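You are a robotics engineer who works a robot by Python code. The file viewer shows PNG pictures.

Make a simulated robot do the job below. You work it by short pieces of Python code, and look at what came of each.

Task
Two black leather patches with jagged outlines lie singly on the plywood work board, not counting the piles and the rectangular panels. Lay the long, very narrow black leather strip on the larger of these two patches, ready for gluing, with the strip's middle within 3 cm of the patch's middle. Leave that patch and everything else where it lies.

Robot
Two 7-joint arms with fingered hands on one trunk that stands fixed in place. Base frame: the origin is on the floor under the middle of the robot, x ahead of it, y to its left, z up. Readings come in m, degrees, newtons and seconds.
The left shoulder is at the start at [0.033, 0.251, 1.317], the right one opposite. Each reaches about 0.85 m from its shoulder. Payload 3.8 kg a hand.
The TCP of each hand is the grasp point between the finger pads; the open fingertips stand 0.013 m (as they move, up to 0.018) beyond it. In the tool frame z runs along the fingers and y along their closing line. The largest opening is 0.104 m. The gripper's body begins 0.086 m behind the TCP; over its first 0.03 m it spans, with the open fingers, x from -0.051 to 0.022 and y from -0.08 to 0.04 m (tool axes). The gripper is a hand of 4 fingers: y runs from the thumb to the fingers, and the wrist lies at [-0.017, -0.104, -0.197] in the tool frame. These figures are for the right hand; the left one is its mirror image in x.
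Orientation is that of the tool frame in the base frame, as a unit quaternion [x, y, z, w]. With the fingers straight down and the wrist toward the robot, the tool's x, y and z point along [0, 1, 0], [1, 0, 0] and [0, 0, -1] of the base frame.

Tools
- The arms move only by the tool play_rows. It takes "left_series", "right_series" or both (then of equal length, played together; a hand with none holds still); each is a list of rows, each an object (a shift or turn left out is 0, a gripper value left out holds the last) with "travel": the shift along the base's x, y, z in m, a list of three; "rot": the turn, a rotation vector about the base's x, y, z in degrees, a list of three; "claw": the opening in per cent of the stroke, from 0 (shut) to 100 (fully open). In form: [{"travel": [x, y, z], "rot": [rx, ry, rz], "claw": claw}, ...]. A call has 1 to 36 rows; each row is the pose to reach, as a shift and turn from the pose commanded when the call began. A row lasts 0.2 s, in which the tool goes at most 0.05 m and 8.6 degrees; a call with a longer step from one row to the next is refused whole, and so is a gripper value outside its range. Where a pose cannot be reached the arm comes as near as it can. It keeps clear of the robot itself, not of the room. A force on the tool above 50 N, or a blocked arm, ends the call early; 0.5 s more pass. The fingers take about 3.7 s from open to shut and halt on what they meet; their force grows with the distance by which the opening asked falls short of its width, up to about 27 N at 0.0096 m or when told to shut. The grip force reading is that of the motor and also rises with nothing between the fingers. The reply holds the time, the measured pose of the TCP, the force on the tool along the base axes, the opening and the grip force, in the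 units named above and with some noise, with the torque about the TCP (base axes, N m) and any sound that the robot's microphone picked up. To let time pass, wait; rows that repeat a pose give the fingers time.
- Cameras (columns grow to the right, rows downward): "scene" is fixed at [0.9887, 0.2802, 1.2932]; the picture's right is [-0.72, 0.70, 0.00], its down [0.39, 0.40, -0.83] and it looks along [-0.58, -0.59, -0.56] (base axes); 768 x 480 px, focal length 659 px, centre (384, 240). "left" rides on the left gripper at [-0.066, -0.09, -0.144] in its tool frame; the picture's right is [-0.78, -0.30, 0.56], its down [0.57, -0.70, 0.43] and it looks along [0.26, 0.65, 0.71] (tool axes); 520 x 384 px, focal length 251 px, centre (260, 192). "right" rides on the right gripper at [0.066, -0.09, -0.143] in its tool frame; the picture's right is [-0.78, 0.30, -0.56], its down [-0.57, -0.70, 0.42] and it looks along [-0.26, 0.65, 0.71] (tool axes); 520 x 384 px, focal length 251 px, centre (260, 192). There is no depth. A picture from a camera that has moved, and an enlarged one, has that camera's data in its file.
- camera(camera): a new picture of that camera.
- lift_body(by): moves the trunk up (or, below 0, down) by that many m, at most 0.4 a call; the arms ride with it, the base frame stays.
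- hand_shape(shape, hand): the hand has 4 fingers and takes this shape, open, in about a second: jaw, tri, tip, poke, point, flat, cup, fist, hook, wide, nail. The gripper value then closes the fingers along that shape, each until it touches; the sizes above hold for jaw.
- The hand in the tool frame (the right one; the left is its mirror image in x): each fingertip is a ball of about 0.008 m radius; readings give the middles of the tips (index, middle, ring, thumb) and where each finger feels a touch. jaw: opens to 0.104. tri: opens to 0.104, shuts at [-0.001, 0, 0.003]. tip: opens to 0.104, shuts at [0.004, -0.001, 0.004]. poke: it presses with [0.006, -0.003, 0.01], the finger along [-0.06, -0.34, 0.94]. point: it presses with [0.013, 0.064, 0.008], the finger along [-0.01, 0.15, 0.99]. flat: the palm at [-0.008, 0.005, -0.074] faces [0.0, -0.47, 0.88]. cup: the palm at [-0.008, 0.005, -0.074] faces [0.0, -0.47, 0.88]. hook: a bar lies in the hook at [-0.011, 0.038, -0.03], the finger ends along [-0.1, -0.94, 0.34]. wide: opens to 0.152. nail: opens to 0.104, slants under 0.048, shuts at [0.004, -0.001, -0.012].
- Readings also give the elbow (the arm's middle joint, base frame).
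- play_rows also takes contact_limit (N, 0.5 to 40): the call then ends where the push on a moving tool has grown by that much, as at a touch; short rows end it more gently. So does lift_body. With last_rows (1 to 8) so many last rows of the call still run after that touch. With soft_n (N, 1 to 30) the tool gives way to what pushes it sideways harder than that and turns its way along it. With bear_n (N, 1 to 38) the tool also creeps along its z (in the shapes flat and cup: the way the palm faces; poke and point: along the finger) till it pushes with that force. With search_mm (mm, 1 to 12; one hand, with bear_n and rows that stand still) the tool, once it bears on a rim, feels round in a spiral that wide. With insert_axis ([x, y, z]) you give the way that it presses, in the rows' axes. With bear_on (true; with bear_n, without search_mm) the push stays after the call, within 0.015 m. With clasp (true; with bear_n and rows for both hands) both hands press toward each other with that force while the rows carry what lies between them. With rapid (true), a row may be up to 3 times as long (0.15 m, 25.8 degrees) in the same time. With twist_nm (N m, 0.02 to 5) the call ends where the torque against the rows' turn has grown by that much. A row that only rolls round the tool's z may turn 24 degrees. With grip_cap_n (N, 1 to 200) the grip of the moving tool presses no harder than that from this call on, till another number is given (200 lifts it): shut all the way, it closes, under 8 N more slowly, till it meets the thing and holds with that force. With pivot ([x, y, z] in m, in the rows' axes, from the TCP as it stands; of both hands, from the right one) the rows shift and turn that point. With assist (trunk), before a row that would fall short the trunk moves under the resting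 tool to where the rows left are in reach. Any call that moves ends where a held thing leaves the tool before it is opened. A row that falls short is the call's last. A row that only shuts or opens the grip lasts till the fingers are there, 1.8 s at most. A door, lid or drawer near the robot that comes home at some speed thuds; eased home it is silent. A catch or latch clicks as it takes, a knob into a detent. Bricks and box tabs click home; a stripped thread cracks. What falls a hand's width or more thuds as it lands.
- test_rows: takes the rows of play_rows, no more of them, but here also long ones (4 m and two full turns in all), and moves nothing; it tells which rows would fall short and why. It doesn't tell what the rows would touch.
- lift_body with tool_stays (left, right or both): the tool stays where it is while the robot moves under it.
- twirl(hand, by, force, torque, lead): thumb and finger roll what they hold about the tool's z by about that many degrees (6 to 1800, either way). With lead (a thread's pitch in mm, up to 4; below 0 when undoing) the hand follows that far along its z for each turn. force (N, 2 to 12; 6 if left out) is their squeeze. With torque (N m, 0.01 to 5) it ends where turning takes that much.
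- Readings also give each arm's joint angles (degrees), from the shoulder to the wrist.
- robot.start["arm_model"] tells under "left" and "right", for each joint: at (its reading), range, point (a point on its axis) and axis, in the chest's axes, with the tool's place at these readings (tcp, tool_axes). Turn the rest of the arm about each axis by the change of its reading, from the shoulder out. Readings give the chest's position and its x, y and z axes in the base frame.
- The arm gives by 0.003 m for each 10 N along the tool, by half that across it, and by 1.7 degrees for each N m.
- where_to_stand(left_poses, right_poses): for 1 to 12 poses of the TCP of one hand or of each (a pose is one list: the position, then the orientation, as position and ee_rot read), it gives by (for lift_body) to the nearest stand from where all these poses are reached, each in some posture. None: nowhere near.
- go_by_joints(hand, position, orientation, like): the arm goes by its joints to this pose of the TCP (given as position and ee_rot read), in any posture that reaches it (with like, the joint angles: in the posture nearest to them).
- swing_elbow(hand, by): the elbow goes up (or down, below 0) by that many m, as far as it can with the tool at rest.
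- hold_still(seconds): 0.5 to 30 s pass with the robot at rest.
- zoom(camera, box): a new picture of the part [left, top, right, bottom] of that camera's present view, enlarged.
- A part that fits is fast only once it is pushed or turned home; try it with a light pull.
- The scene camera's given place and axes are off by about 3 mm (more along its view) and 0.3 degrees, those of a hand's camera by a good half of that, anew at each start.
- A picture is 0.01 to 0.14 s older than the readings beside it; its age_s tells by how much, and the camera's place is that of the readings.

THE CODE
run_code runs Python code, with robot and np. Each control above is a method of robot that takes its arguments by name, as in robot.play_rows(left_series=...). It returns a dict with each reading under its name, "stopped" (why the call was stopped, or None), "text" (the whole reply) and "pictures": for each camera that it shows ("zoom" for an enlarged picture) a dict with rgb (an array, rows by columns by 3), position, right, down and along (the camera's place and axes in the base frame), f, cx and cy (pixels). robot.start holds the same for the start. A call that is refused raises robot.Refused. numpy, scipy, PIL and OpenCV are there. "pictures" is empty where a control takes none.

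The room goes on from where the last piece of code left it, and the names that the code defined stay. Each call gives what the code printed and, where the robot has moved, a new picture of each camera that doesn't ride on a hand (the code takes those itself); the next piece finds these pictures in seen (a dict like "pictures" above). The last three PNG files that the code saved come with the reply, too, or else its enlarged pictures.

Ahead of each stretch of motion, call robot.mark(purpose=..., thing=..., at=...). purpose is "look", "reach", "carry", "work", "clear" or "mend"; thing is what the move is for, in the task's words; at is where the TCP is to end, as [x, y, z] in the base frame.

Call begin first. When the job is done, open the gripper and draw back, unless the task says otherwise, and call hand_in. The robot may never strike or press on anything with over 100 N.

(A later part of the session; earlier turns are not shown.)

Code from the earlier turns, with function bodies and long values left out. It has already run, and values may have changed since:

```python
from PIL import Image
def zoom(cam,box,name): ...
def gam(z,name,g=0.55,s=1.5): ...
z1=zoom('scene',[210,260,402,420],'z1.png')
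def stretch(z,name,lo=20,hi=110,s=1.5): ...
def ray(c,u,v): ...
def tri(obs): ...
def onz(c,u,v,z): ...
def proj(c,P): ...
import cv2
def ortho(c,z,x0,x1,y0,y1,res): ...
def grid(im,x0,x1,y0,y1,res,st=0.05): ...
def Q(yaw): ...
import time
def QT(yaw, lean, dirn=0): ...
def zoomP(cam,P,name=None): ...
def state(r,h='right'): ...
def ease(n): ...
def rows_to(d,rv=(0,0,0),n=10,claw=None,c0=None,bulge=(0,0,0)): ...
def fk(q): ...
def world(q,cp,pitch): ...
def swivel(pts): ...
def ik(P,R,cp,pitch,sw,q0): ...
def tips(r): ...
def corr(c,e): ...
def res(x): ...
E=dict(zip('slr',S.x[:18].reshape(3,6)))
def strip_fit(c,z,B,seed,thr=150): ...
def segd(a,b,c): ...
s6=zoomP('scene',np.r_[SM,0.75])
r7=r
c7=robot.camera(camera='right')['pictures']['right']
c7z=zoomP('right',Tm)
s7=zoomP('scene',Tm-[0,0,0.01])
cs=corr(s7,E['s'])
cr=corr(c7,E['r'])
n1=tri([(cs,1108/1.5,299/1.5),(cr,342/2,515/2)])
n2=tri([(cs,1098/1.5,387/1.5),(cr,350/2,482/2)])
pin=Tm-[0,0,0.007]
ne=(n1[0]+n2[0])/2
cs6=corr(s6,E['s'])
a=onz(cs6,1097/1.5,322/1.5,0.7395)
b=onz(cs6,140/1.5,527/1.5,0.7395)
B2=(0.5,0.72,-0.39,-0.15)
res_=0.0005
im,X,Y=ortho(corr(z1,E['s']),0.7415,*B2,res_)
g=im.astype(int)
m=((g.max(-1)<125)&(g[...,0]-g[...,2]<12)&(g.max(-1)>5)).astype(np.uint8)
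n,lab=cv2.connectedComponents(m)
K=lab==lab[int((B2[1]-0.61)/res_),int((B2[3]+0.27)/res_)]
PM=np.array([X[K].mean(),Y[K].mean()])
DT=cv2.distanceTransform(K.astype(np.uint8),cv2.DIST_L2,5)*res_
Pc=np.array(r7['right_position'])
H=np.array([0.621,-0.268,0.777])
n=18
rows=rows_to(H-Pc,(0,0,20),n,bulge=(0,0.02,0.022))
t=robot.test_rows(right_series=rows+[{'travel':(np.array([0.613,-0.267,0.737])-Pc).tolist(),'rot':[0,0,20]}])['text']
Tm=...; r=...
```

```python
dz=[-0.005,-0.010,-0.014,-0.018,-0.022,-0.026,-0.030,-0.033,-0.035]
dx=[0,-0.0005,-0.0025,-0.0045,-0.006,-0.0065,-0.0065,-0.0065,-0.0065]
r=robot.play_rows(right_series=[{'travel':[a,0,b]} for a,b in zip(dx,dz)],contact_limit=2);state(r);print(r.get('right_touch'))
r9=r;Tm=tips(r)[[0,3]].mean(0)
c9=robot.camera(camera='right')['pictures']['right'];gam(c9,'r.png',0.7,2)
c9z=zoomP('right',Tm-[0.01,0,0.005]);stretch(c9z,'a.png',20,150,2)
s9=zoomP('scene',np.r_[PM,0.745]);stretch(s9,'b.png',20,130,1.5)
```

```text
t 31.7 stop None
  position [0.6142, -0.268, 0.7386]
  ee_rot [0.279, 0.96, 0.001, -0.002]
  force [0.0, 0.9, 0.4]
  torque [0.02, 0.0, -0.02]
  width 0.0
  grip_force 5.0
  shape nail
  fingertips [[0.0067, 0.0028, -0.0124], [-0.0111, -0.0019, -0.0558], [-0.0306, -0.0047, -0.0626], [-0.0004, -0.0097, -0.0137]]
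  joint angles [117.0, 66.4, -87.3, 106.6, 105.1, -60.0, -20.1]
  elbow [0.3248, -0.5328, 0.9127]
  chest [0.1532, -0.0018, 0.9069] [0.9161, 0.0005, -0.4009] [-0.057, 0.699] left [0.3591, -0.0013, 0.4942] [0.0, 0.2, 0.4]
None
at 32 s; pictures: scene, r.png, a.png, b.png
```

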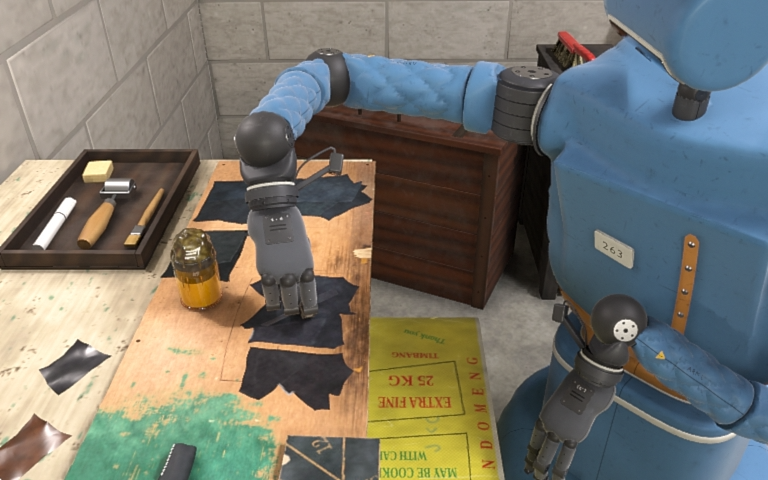

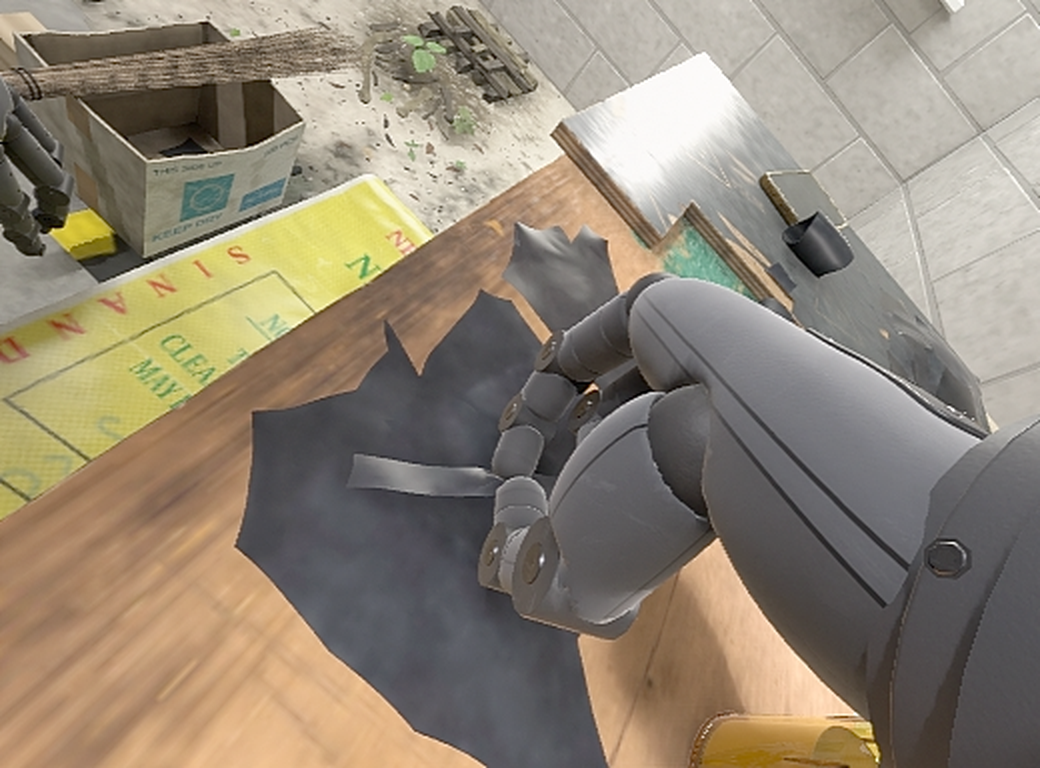

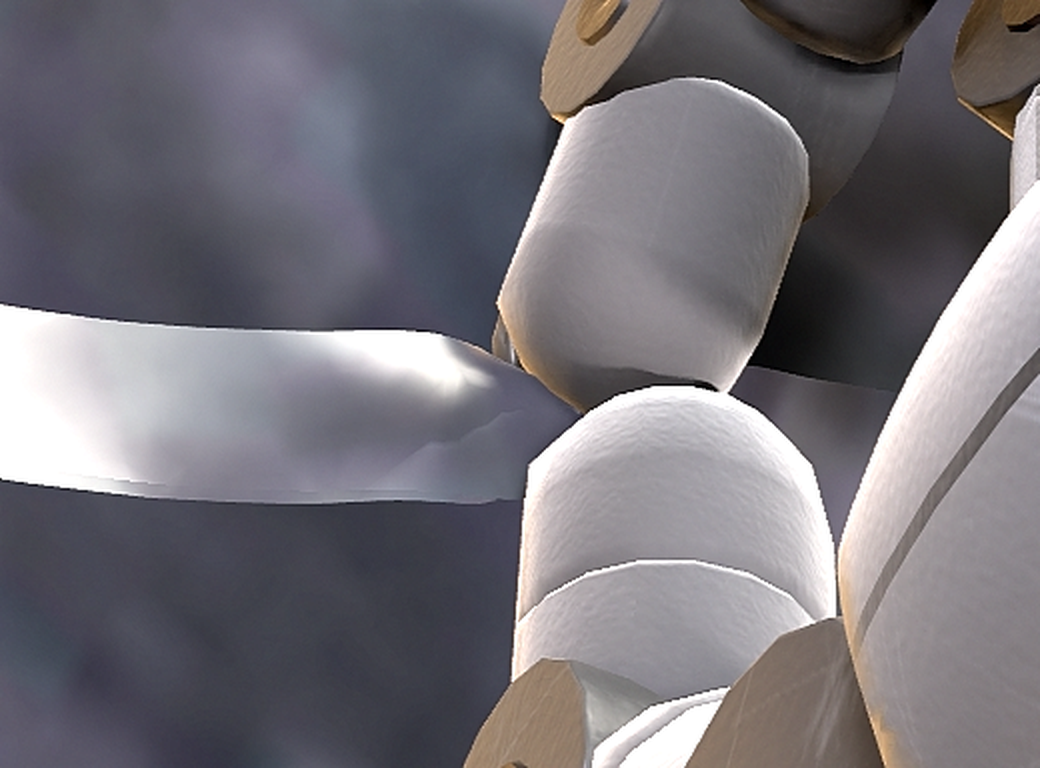

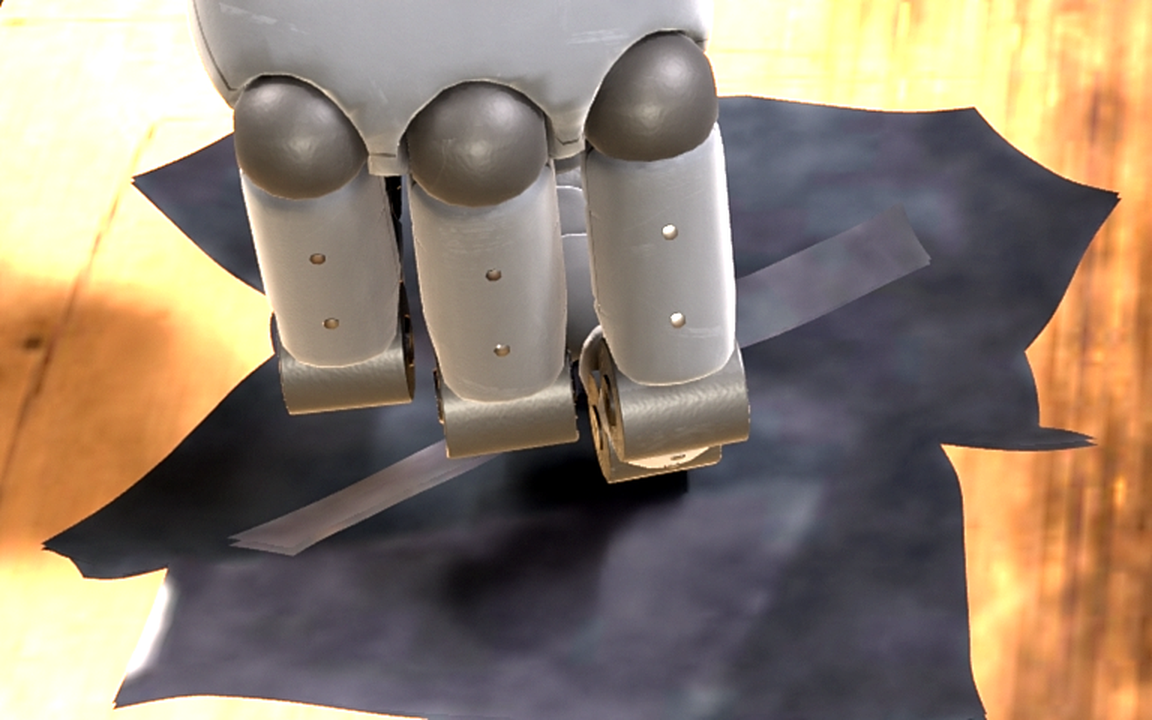

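```python
robot.mark(purpose='clear',thing='long, very narrow black leather strip',at=[0.585,-0.275,0.875])
r=robot.play_rows(right_series=[{'claw':25}]);state(r);print(r.get('right_touch'))
c10=robot.camera(camera='right')['pictures']['right'];gam(c10,'r.png',0.7,2)
c10z=zoomP('right',Tm-[0.0,0,0.005]);stretch(c10z,'a.png',10,170,2)
s10=zoomP('scene',np.r_[PM,0.745]);stretch(s10,'b.png',20,130,1.5)
```

```text
t 32.7 stop None
  position [0.6144, -0.2677, 0.7389]
  ee_rot [0.279, 0.96, 0.002, -0.002]
  force [-0.2, -0.3, 0.0]
  torque [-0.01, 0.0, -0.02]
  width 0.0263
  grip_force 0.1
  shape nail
  fingertips [[0.0081, 0.02, -0.0124], [-0.0111, -0.0027, -0.0464], [-0.0301, -0.0076, -0.0539], [-0.0001, -0.0225, -0.0126]]
  joint angles [117.0, 66.4, -87.3, 106.6, 105.2, -60.0, -20.1]
  elbow [0.3248, -0.5328, 0.9127]
  chest [0.1532, -0.0018, 0.9069] [0.9161, 0.0005, -0.4009] [-0.057, 0.699] left [0.359, -0.0013, 0.4942] [0.4, 0.8, 1.1]
None
at 33 s; pictures: scene, r.png, a.png, b.png
```

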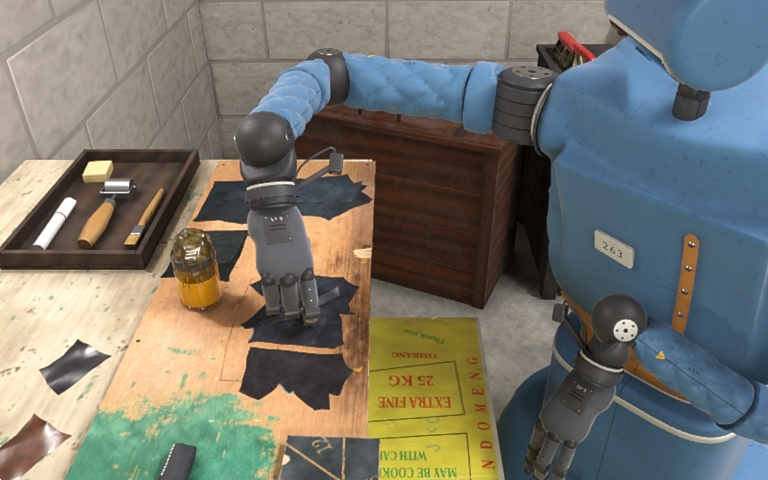

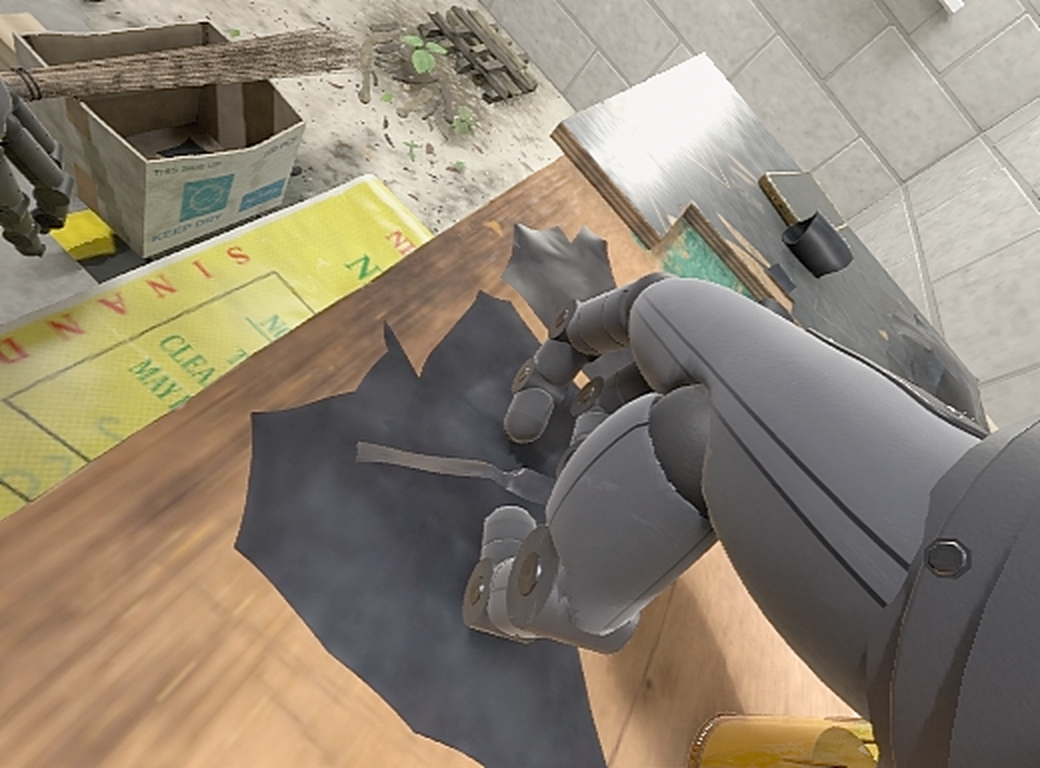

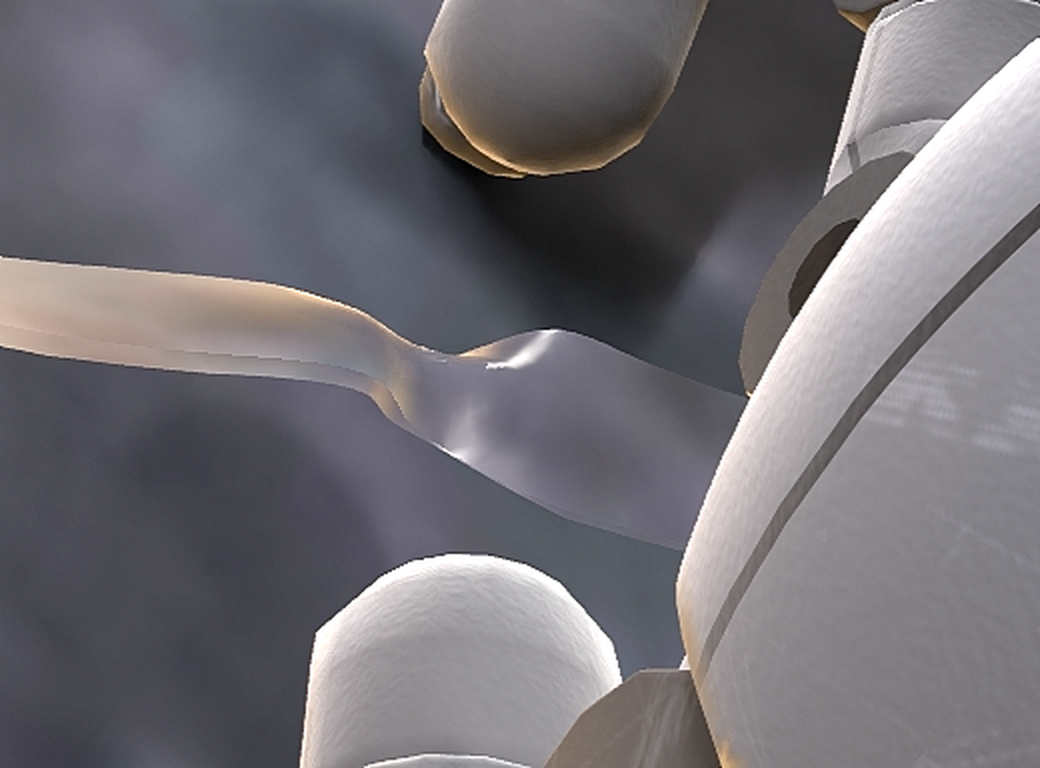

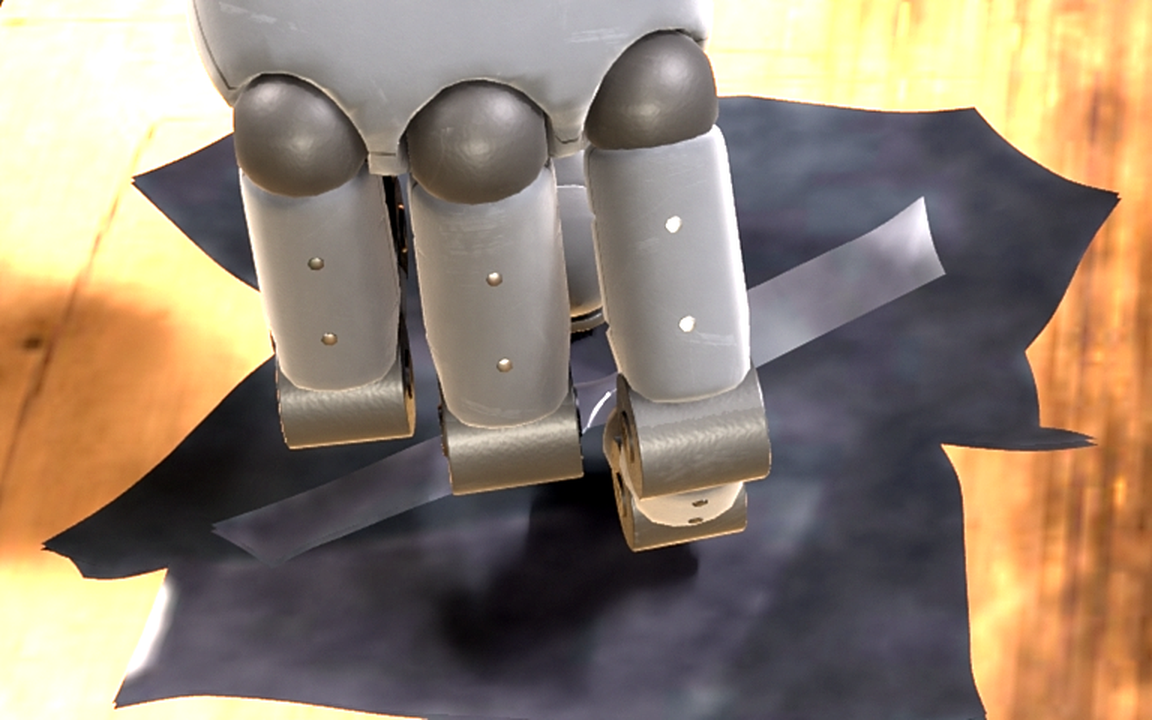

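```python
time.sleep(1.0)
c11z=zoomP('right',Tm-[0.0,0,0.005]);stretch(c11z,'a.png',10,170,2)
c11y=zoomP('right',Tm-[0.04,0,0.005]);stretch(c11y,'r.png',10,170,2)
s11=zoomP('scene',np.r_[PM,0.745]);stretch(s11,'b.png',20,130,1.5)
```

```text
at 33 s; pictures: a.png, r.png, b.png
```

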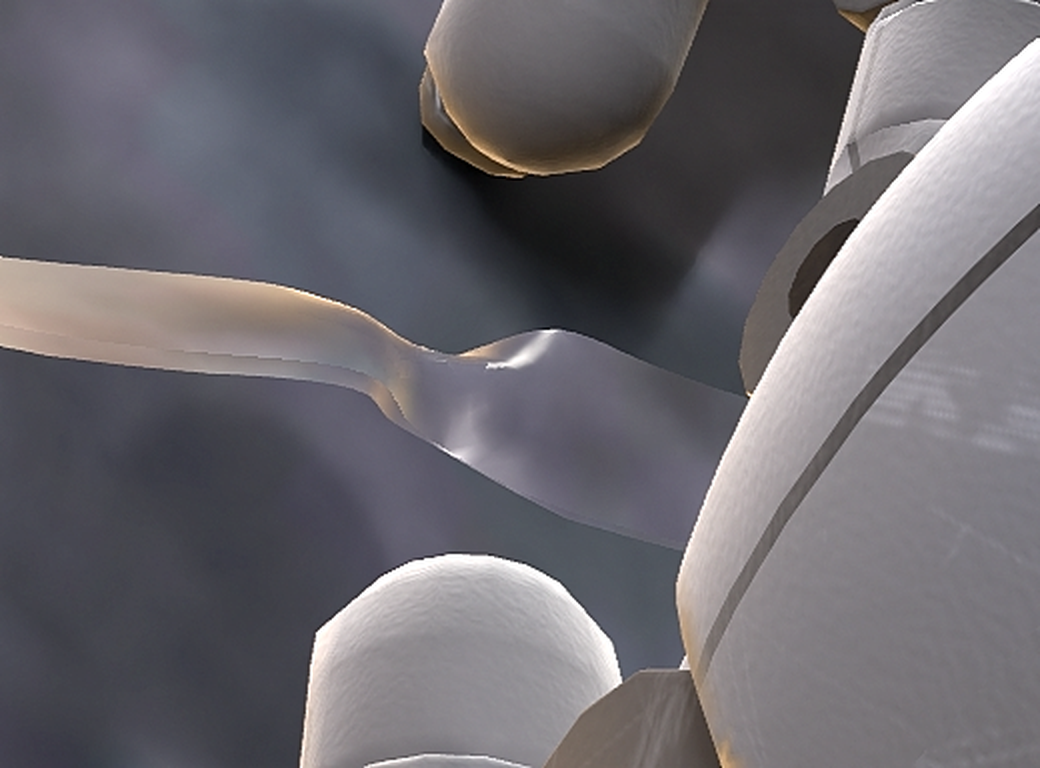

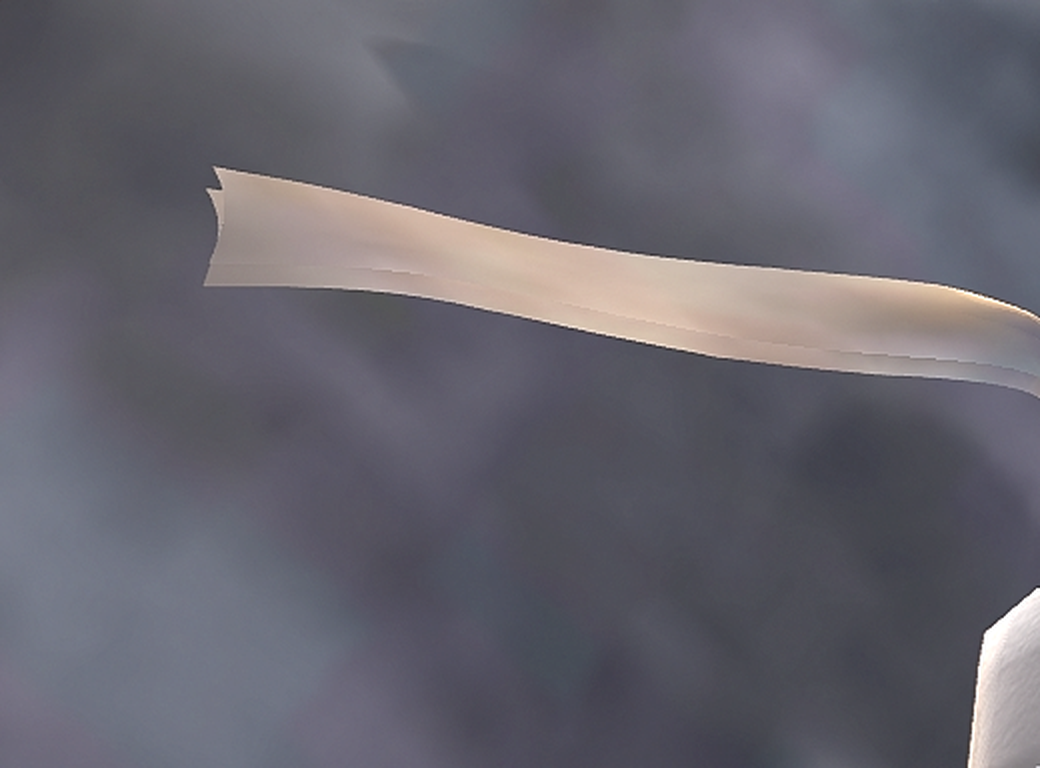

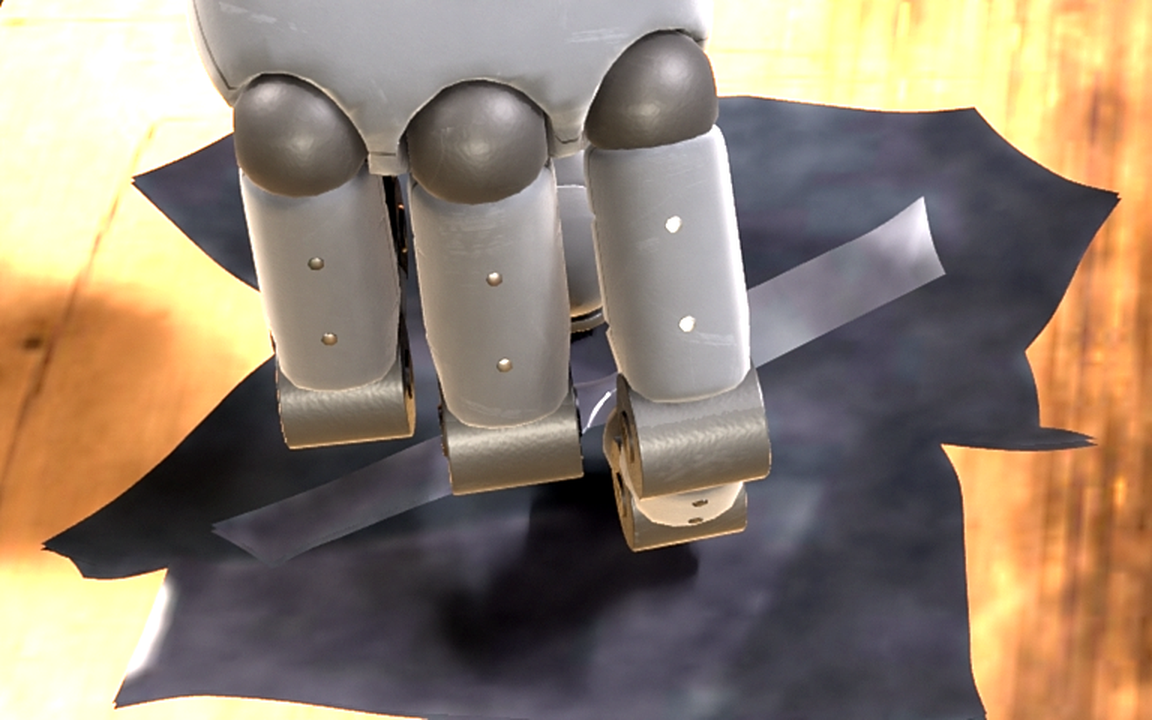

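```python
r=robot.play_rows(right_series=rows_to([0,0,0.05],n=5));state(r)
r12=r
c12=robot.camera(camera='right')['pictures']['right']
c12z=zoomP('right',np.r_[PM,0.745]);stretch(c12z,'a.png',10,170,2)
c12y=zoomP('right',np.r_[PM,0.745]-[0.03,0,0]);stretch(c12y,'r.png',10,170,2)
s12=zoomP('scene',np.r_[PM,0.745]);stretch(s12,'b.png',20,130,1.5)
```

```text
t 34.3 stop None
  position [0.6117, -0.2696, 0.79]
  ee_rot [0.279, 0.96, 0.002, -0.001]
  force [0.1, 0.2, 0.5]
  torque [-0.01, -0.01, 0.02]
  width 0.0263
  grip_force 0.1
  shape nail
  fingertips [[0.0081, 0.02, -0.0124], [-0.0111, -0.0027, -0.0464], [-0.0301, -0.0076, -0.0539], [-0.0001, -0.0225, -0.0126]]
  joint angles [121.0, 65.5, -83.5, 105.2, 107.9, -66.6, -18.2]
  elbow [0.3259, -0.5321, 0.9238]
  chest [0.1532, -0.0018, 0.9069] [0.9161, 0.0005, -0.4009] [-0.057, 0.699] left [0.359, -0.0013, 0.4942] [0.6, -1.1, -0.1]
at 34 s; pictures: scene, a.png, r.png, b.png
```

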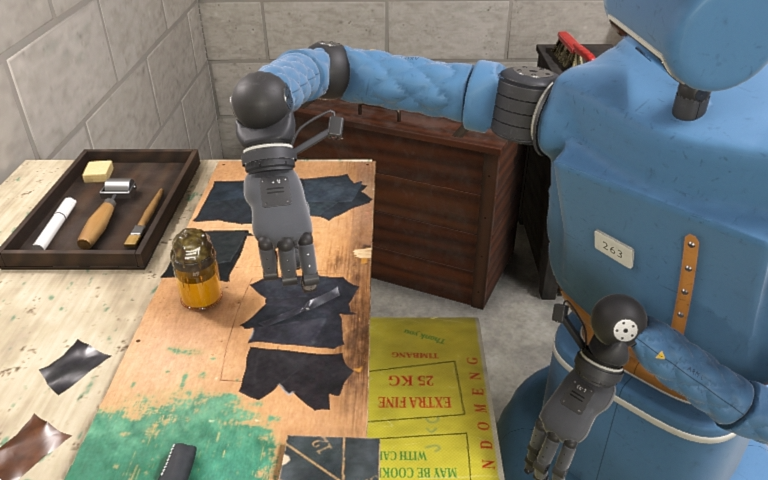

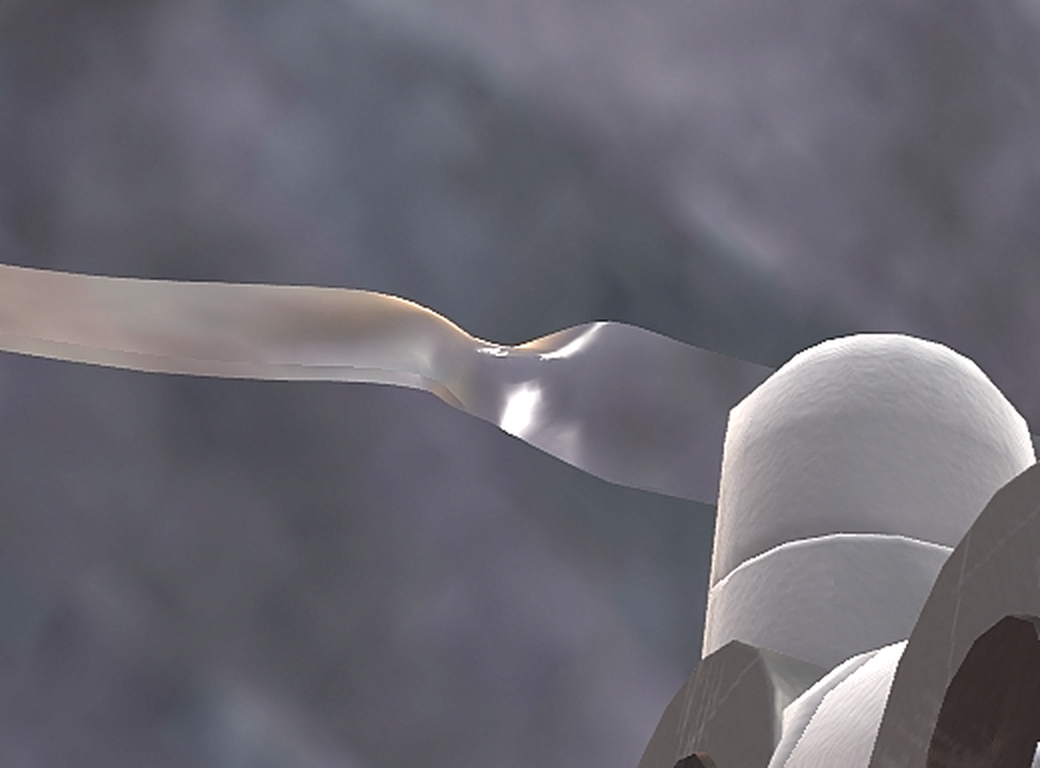

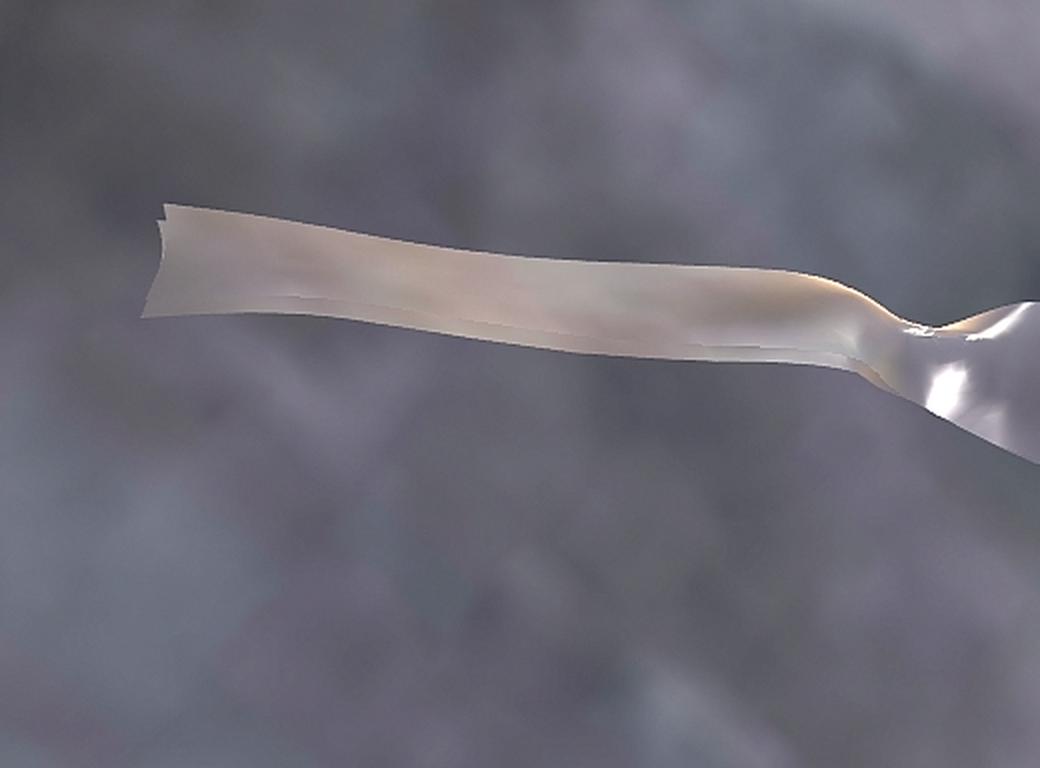

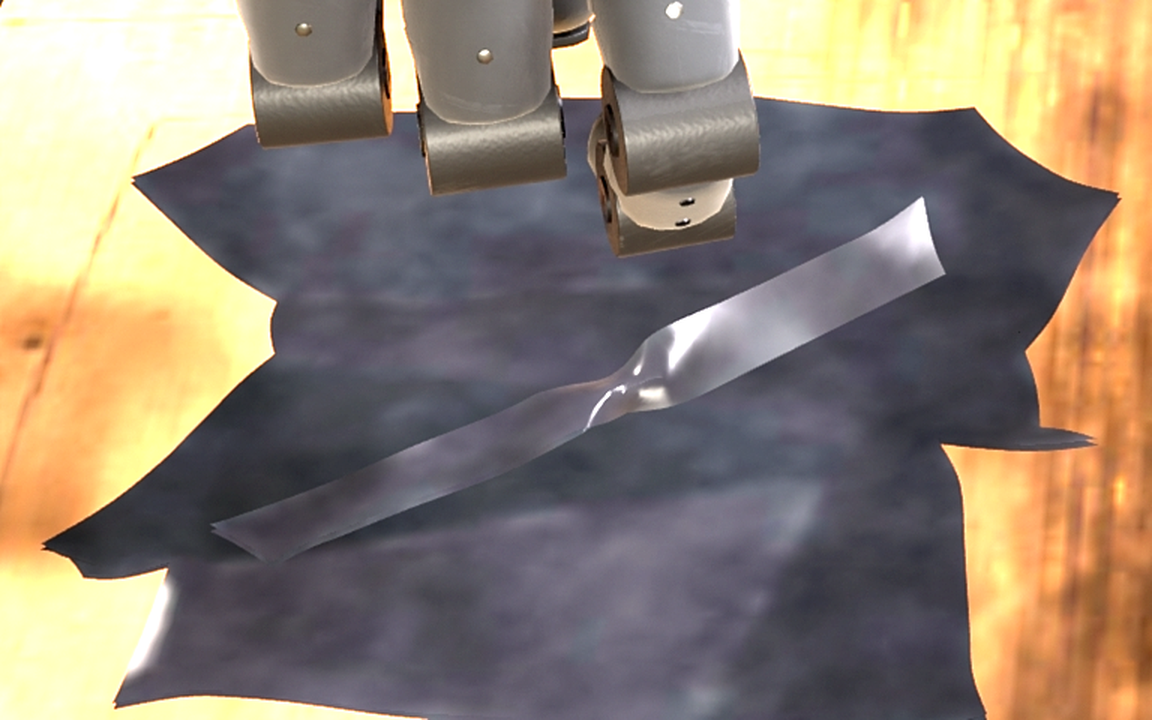

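```python
cs=corr(s12,E['s']);cy=corr(c12y,E['r']);cz=corr(c12z,E['r']);cw=corr(c11y,E['r']);cv=corr(c11z,E['r'])
a1=tri([(cs,923/1.5,197/1.5),(cy,145/2,308/2),(cw,208/2,272/2)]);a2=tri([(cs,945/1.5,273/1.5),(cy,164/2,204/2),(cw,214/2,166/2)]);print(a1,a2)
print('shoulder thumb side',tri([(cs,655/1.5,333/1.5),(cz,425/2,375/2),(cv,370/2,375/2)]))
print('shoulder index side',tri([(cs,668/1.5,406/1.5),(cz,385/2,292/2),(cv,300/2,290/2)]))
print('far shoulder index side',tri([(cs,586/1.5,430/1.5),(cz,603/2,322/2),(cv,553/2,329/2)]))
print('far shoulder thumb side',tri([(cs,545/1.5,392/1.5),(cz,610/2,482/2),(cv,570/2,518/2)]))
b1=onz(cs,212/1.5,525/1.5,0.742);b2=onz(cs,272/1.5,565/1.5,0.742);print(b1,b2)
ms=(a1[0]+a2[0]+b1+b2)/4;print('strip middle',ms,'off',np.linalg.norm(ms[:2]-PM),'len',np.linalg.norm(a1[0]+a2[0]-b1-b2)/2)
a=np.clip((s12['rgb'].astype(float)-20)/130,0,1)*255
Image.fromarray(a.astype(np.uint8)).crop((330,190,510,320)).resize((1260,910),Image.BICUBIC).save('b.png')
```

```text
(array([ 0.55372559, -0.26221259,  0.75019077]), [1.0, 0.4, 0.7]) (array([ 0.55690221, -0.25383185,  0.74237013]), [0.9, 0.3, 0.7])
shoulder thumb side (array([ 0.6005579 , -0.26668876,  0.74884226]), [0.8, 0.1, 0.8])
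shoulder index side (array([ 0.60276213, -0.25938141,  0.74050626]), [0.8, 0.9, 0.2])
far shoulder index side (array([ 0.6176493 , -0.26208644,  0.74370216]), [1.1, 0.2, 0.9])
far shoulder thumb side (array([ 0.61659578, -0.2734812 ,  0.74343753]), [1.4, 0.4, 1.1])
[ 0.66608955 -0.28334658  0.742     ] [ 0.66501979 -0.27059985  0.742     ]
strip middle [ 0.61043429 -0.26749772  0.74414023] off 0.002592611006922 len 0.11193967043743532
at 34 s; pictures: b.png
```

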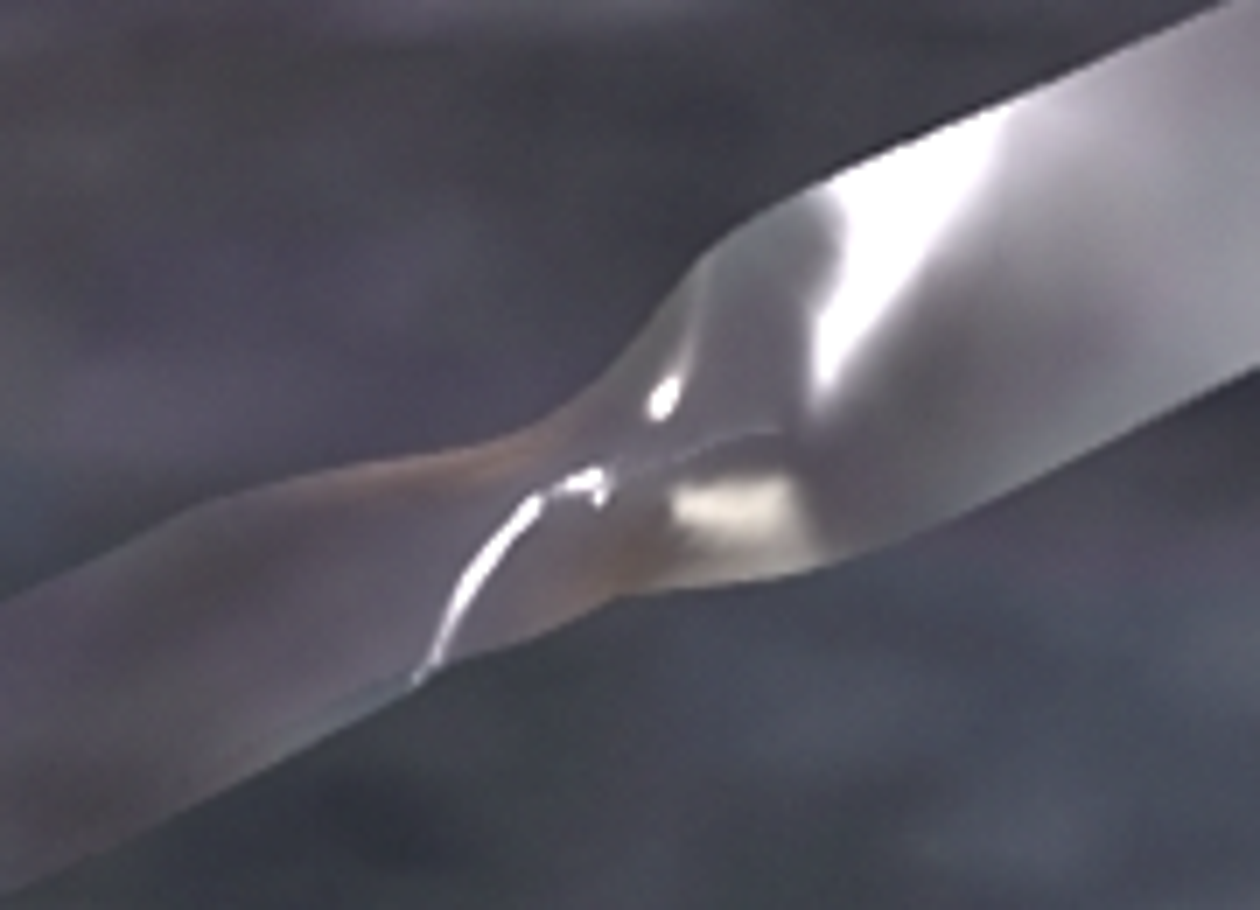

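```python
rg=tri([(cs,624/1.5,387/1.5),(cz,497/2,350/2),(cv,437/2,353/2)]);print('ridge',rg)
for z in (0.740,0.741,0.742):print('foot',onz(cs,626/1.5,413/1.5,z))
print('thumb-side mid',tri([(cz,510/2,432/2),(cv,460/2,457/2)]),onz(cz,510/2,432/2,0.742),onz(cv,460/2,457/2,0.742))
print(tips(r12).round(4))
```

```text
ridge (array([ 0.60835294, -0.26421245,  0.74475975]), [0.6, 0.1, 0.6])
foot [ 0.60816847 -0.26362558  0.74      ]
foot [ 0.60885745 -0.26264751  0.741     ]
foot [ 0.60954642 -0.26166944  0.742     ]
thumb-side mid (array([ 0.60890778, -0.27044384,  0.74489262]), [0.6, 0.6]) [ 0.61022056 -0.26933736  0.742     ] [ 0.61116264 -0.27018261  0.742     ]
[[ 0.6156 -0.2484  0.8025]
 [ 0.6197 -0.278   0.8364]
 [ 0.6331 -0.2924  0.8438]
 [ 0.5997 -0.2887  0.8025]]
at 34 s; pictures: none, as the robot has not moved
```

```python
robot.mark(purpose='mend',thing='long, very narrow black leather strip',at=[0.603,-0.290,0.738])
r=robot.play_rows(right_series=rows_to([-0.0095,-0.017,-0.038],n=5,bulge=(-0.002,-0.003,0.004)));state(r);print(tips(r).round(4))
r13=r
c13z=zoomP('right',[0.606,-0.265,0.748]);stretch(c13z,'a.png',10,170,2)
s13=zoomP('scene',np.r_[PM,0.745]);stretch(s13,'b.png',20,130,1.5)
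```

```text
t 35.8 stop None
  position [0.601, -0.285, 0.7514]
  ee_rot [0.279, 0.96, 0.002, -0.001]
  force [-0.2, 0.3, -0.7]
  torque [-0.01, -0.03, -0.04]
  width 0.0263
  grip_force 0.0
  shape nail
  fingertips [[0.0081, 0.02, -0.0124], [-0.0111, -0.0027, -0.0464], [-0.0301, -0.0076, -0.0539], [-0.0001, -0.0225, -0.0126]]
  joint angles [116.2, 69.6, -84.2, 107.9, 106.4, -62.7, -21.4]
  elbow [0.3069, -0.5424, 0.9117]
  chest [0.1531, -0.0019, 0.9069] [0.9162, 0.0005, -0.4008] [-0.057, 0.699] left [0.359, -0.0014, 0.4942] [-0.4, -0.1, -0.7]
[[ 0.6049 -0.2638  0.7639]
 [ 0.609  -0.2934  0.7978]
 [ 0.6224 -0.3078  0.8052]
 [ 0.589  -0.3041  0.7639]]
at 36 s; pictures: scene, a.png, b.png
```

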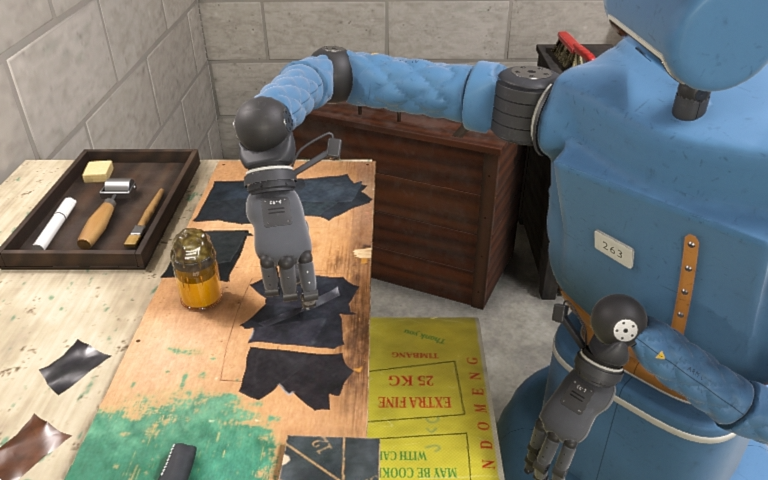

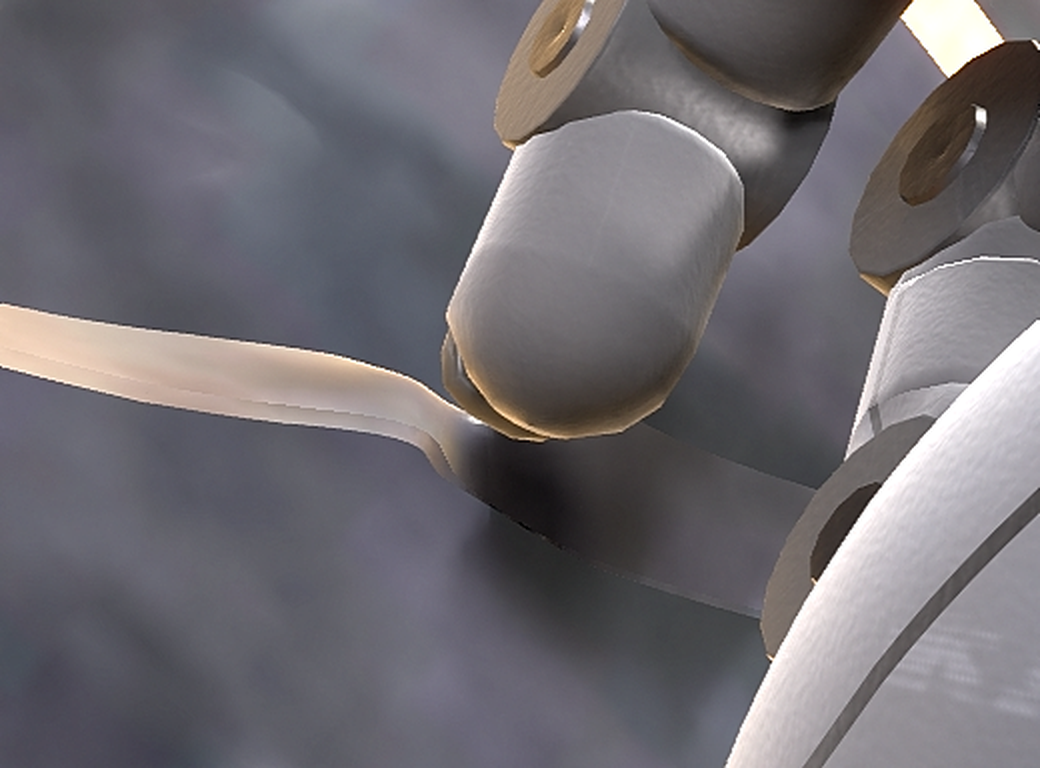

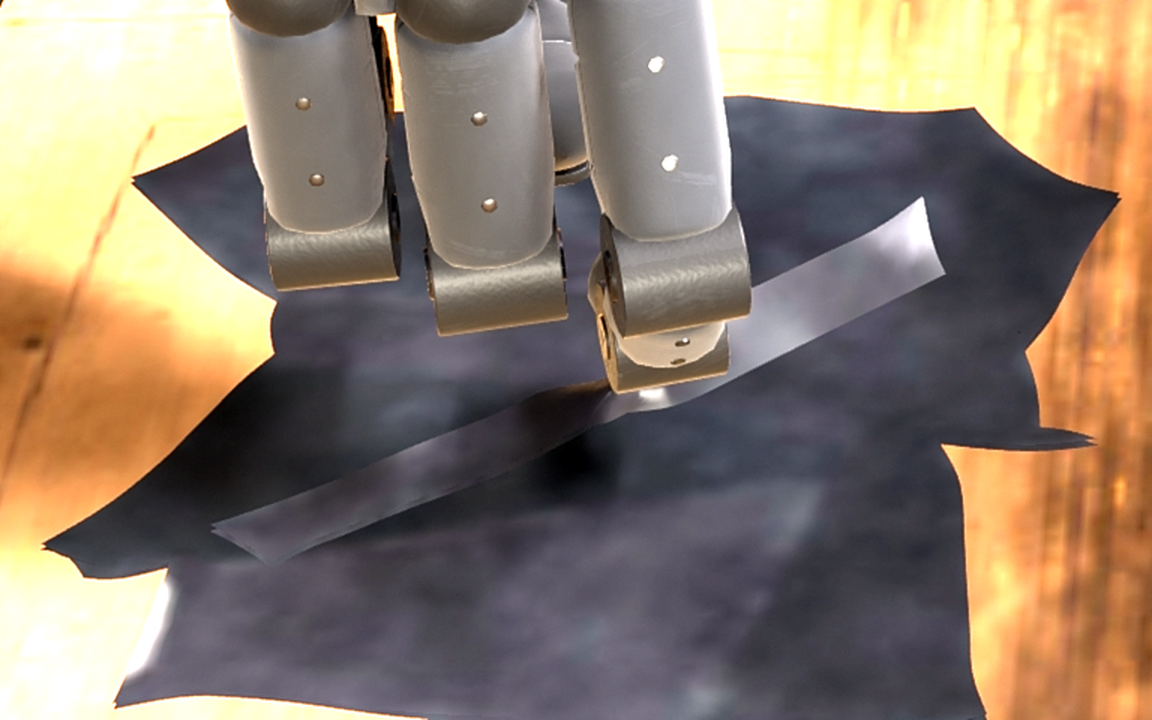

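```python
path=[(0.001,0,-0.003),(0.0018,-0.0003,-0.006),(0.0018,-0.0013,-0.0085),(0.0015,-0.003,-0.011),(0.0013,-0.004,-0.013),(0.0013,-0.004,-0.014),(0.0013,-0.004,-0.015)]
r=robot.play_rows(right_series=[{'travel':list(a)} for a in path],contact_limit=2.5);state(r);print(tips(r).round(4),r.get('right_touch'))
c14=robot.camera(camera='right')['pictures']['right'];gam(c14,'r.png',0.7,2)
c14z=zoomP('right',[0.606,-0.265,0.746]);stretch(c14z,'a.png',10,170,2)
s14=zoomP('scene',np.r_[PM,0.745]);stretch(s14,'b.png',20,130,1.5)
```

```text
t 37.4 stop None
  position [0.6056, -0.2883, 0.7383]
  ee_rot [0.279, 0.96, 0.002, -0.002]
  force [0.1, -0.1, 0.9]
  torque [0.03, 0.0, -0.01]
  width 0.0265
  grip_force 0.1
  shape nail
  fingertips [[0.0081, 0.02, -0.0124], [-0.0111, -0.0027, -0.0464], [-0.0301, -0.0076, -0.0539], [-0.0001, -0.0225, -0.0126]]
  joint angles [116.7, 69.7, -87.3, 107.1, 106.7, -60.5, -23.2]
  elbow [0.3069, -0.5424, 0.9117]
  chest [0.1529, -0.0019, 0.9072] [0.9163, 0.0005, -0.4004] [-0.057, 0.699] left [0.359, -0.0013, 0.4942] [0.3, -0.4, -0.5]
[[ 0.6095 -0.2671  0.7508]
 [ 0.6137 -0.2968  0.7846]
 [ 0.6271 -0.3111  0.792 ]
 [ 0.5937 -0.3074  0.7508]] None
at 37 s; pictures: scene, r.png, a.png, b.png
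```

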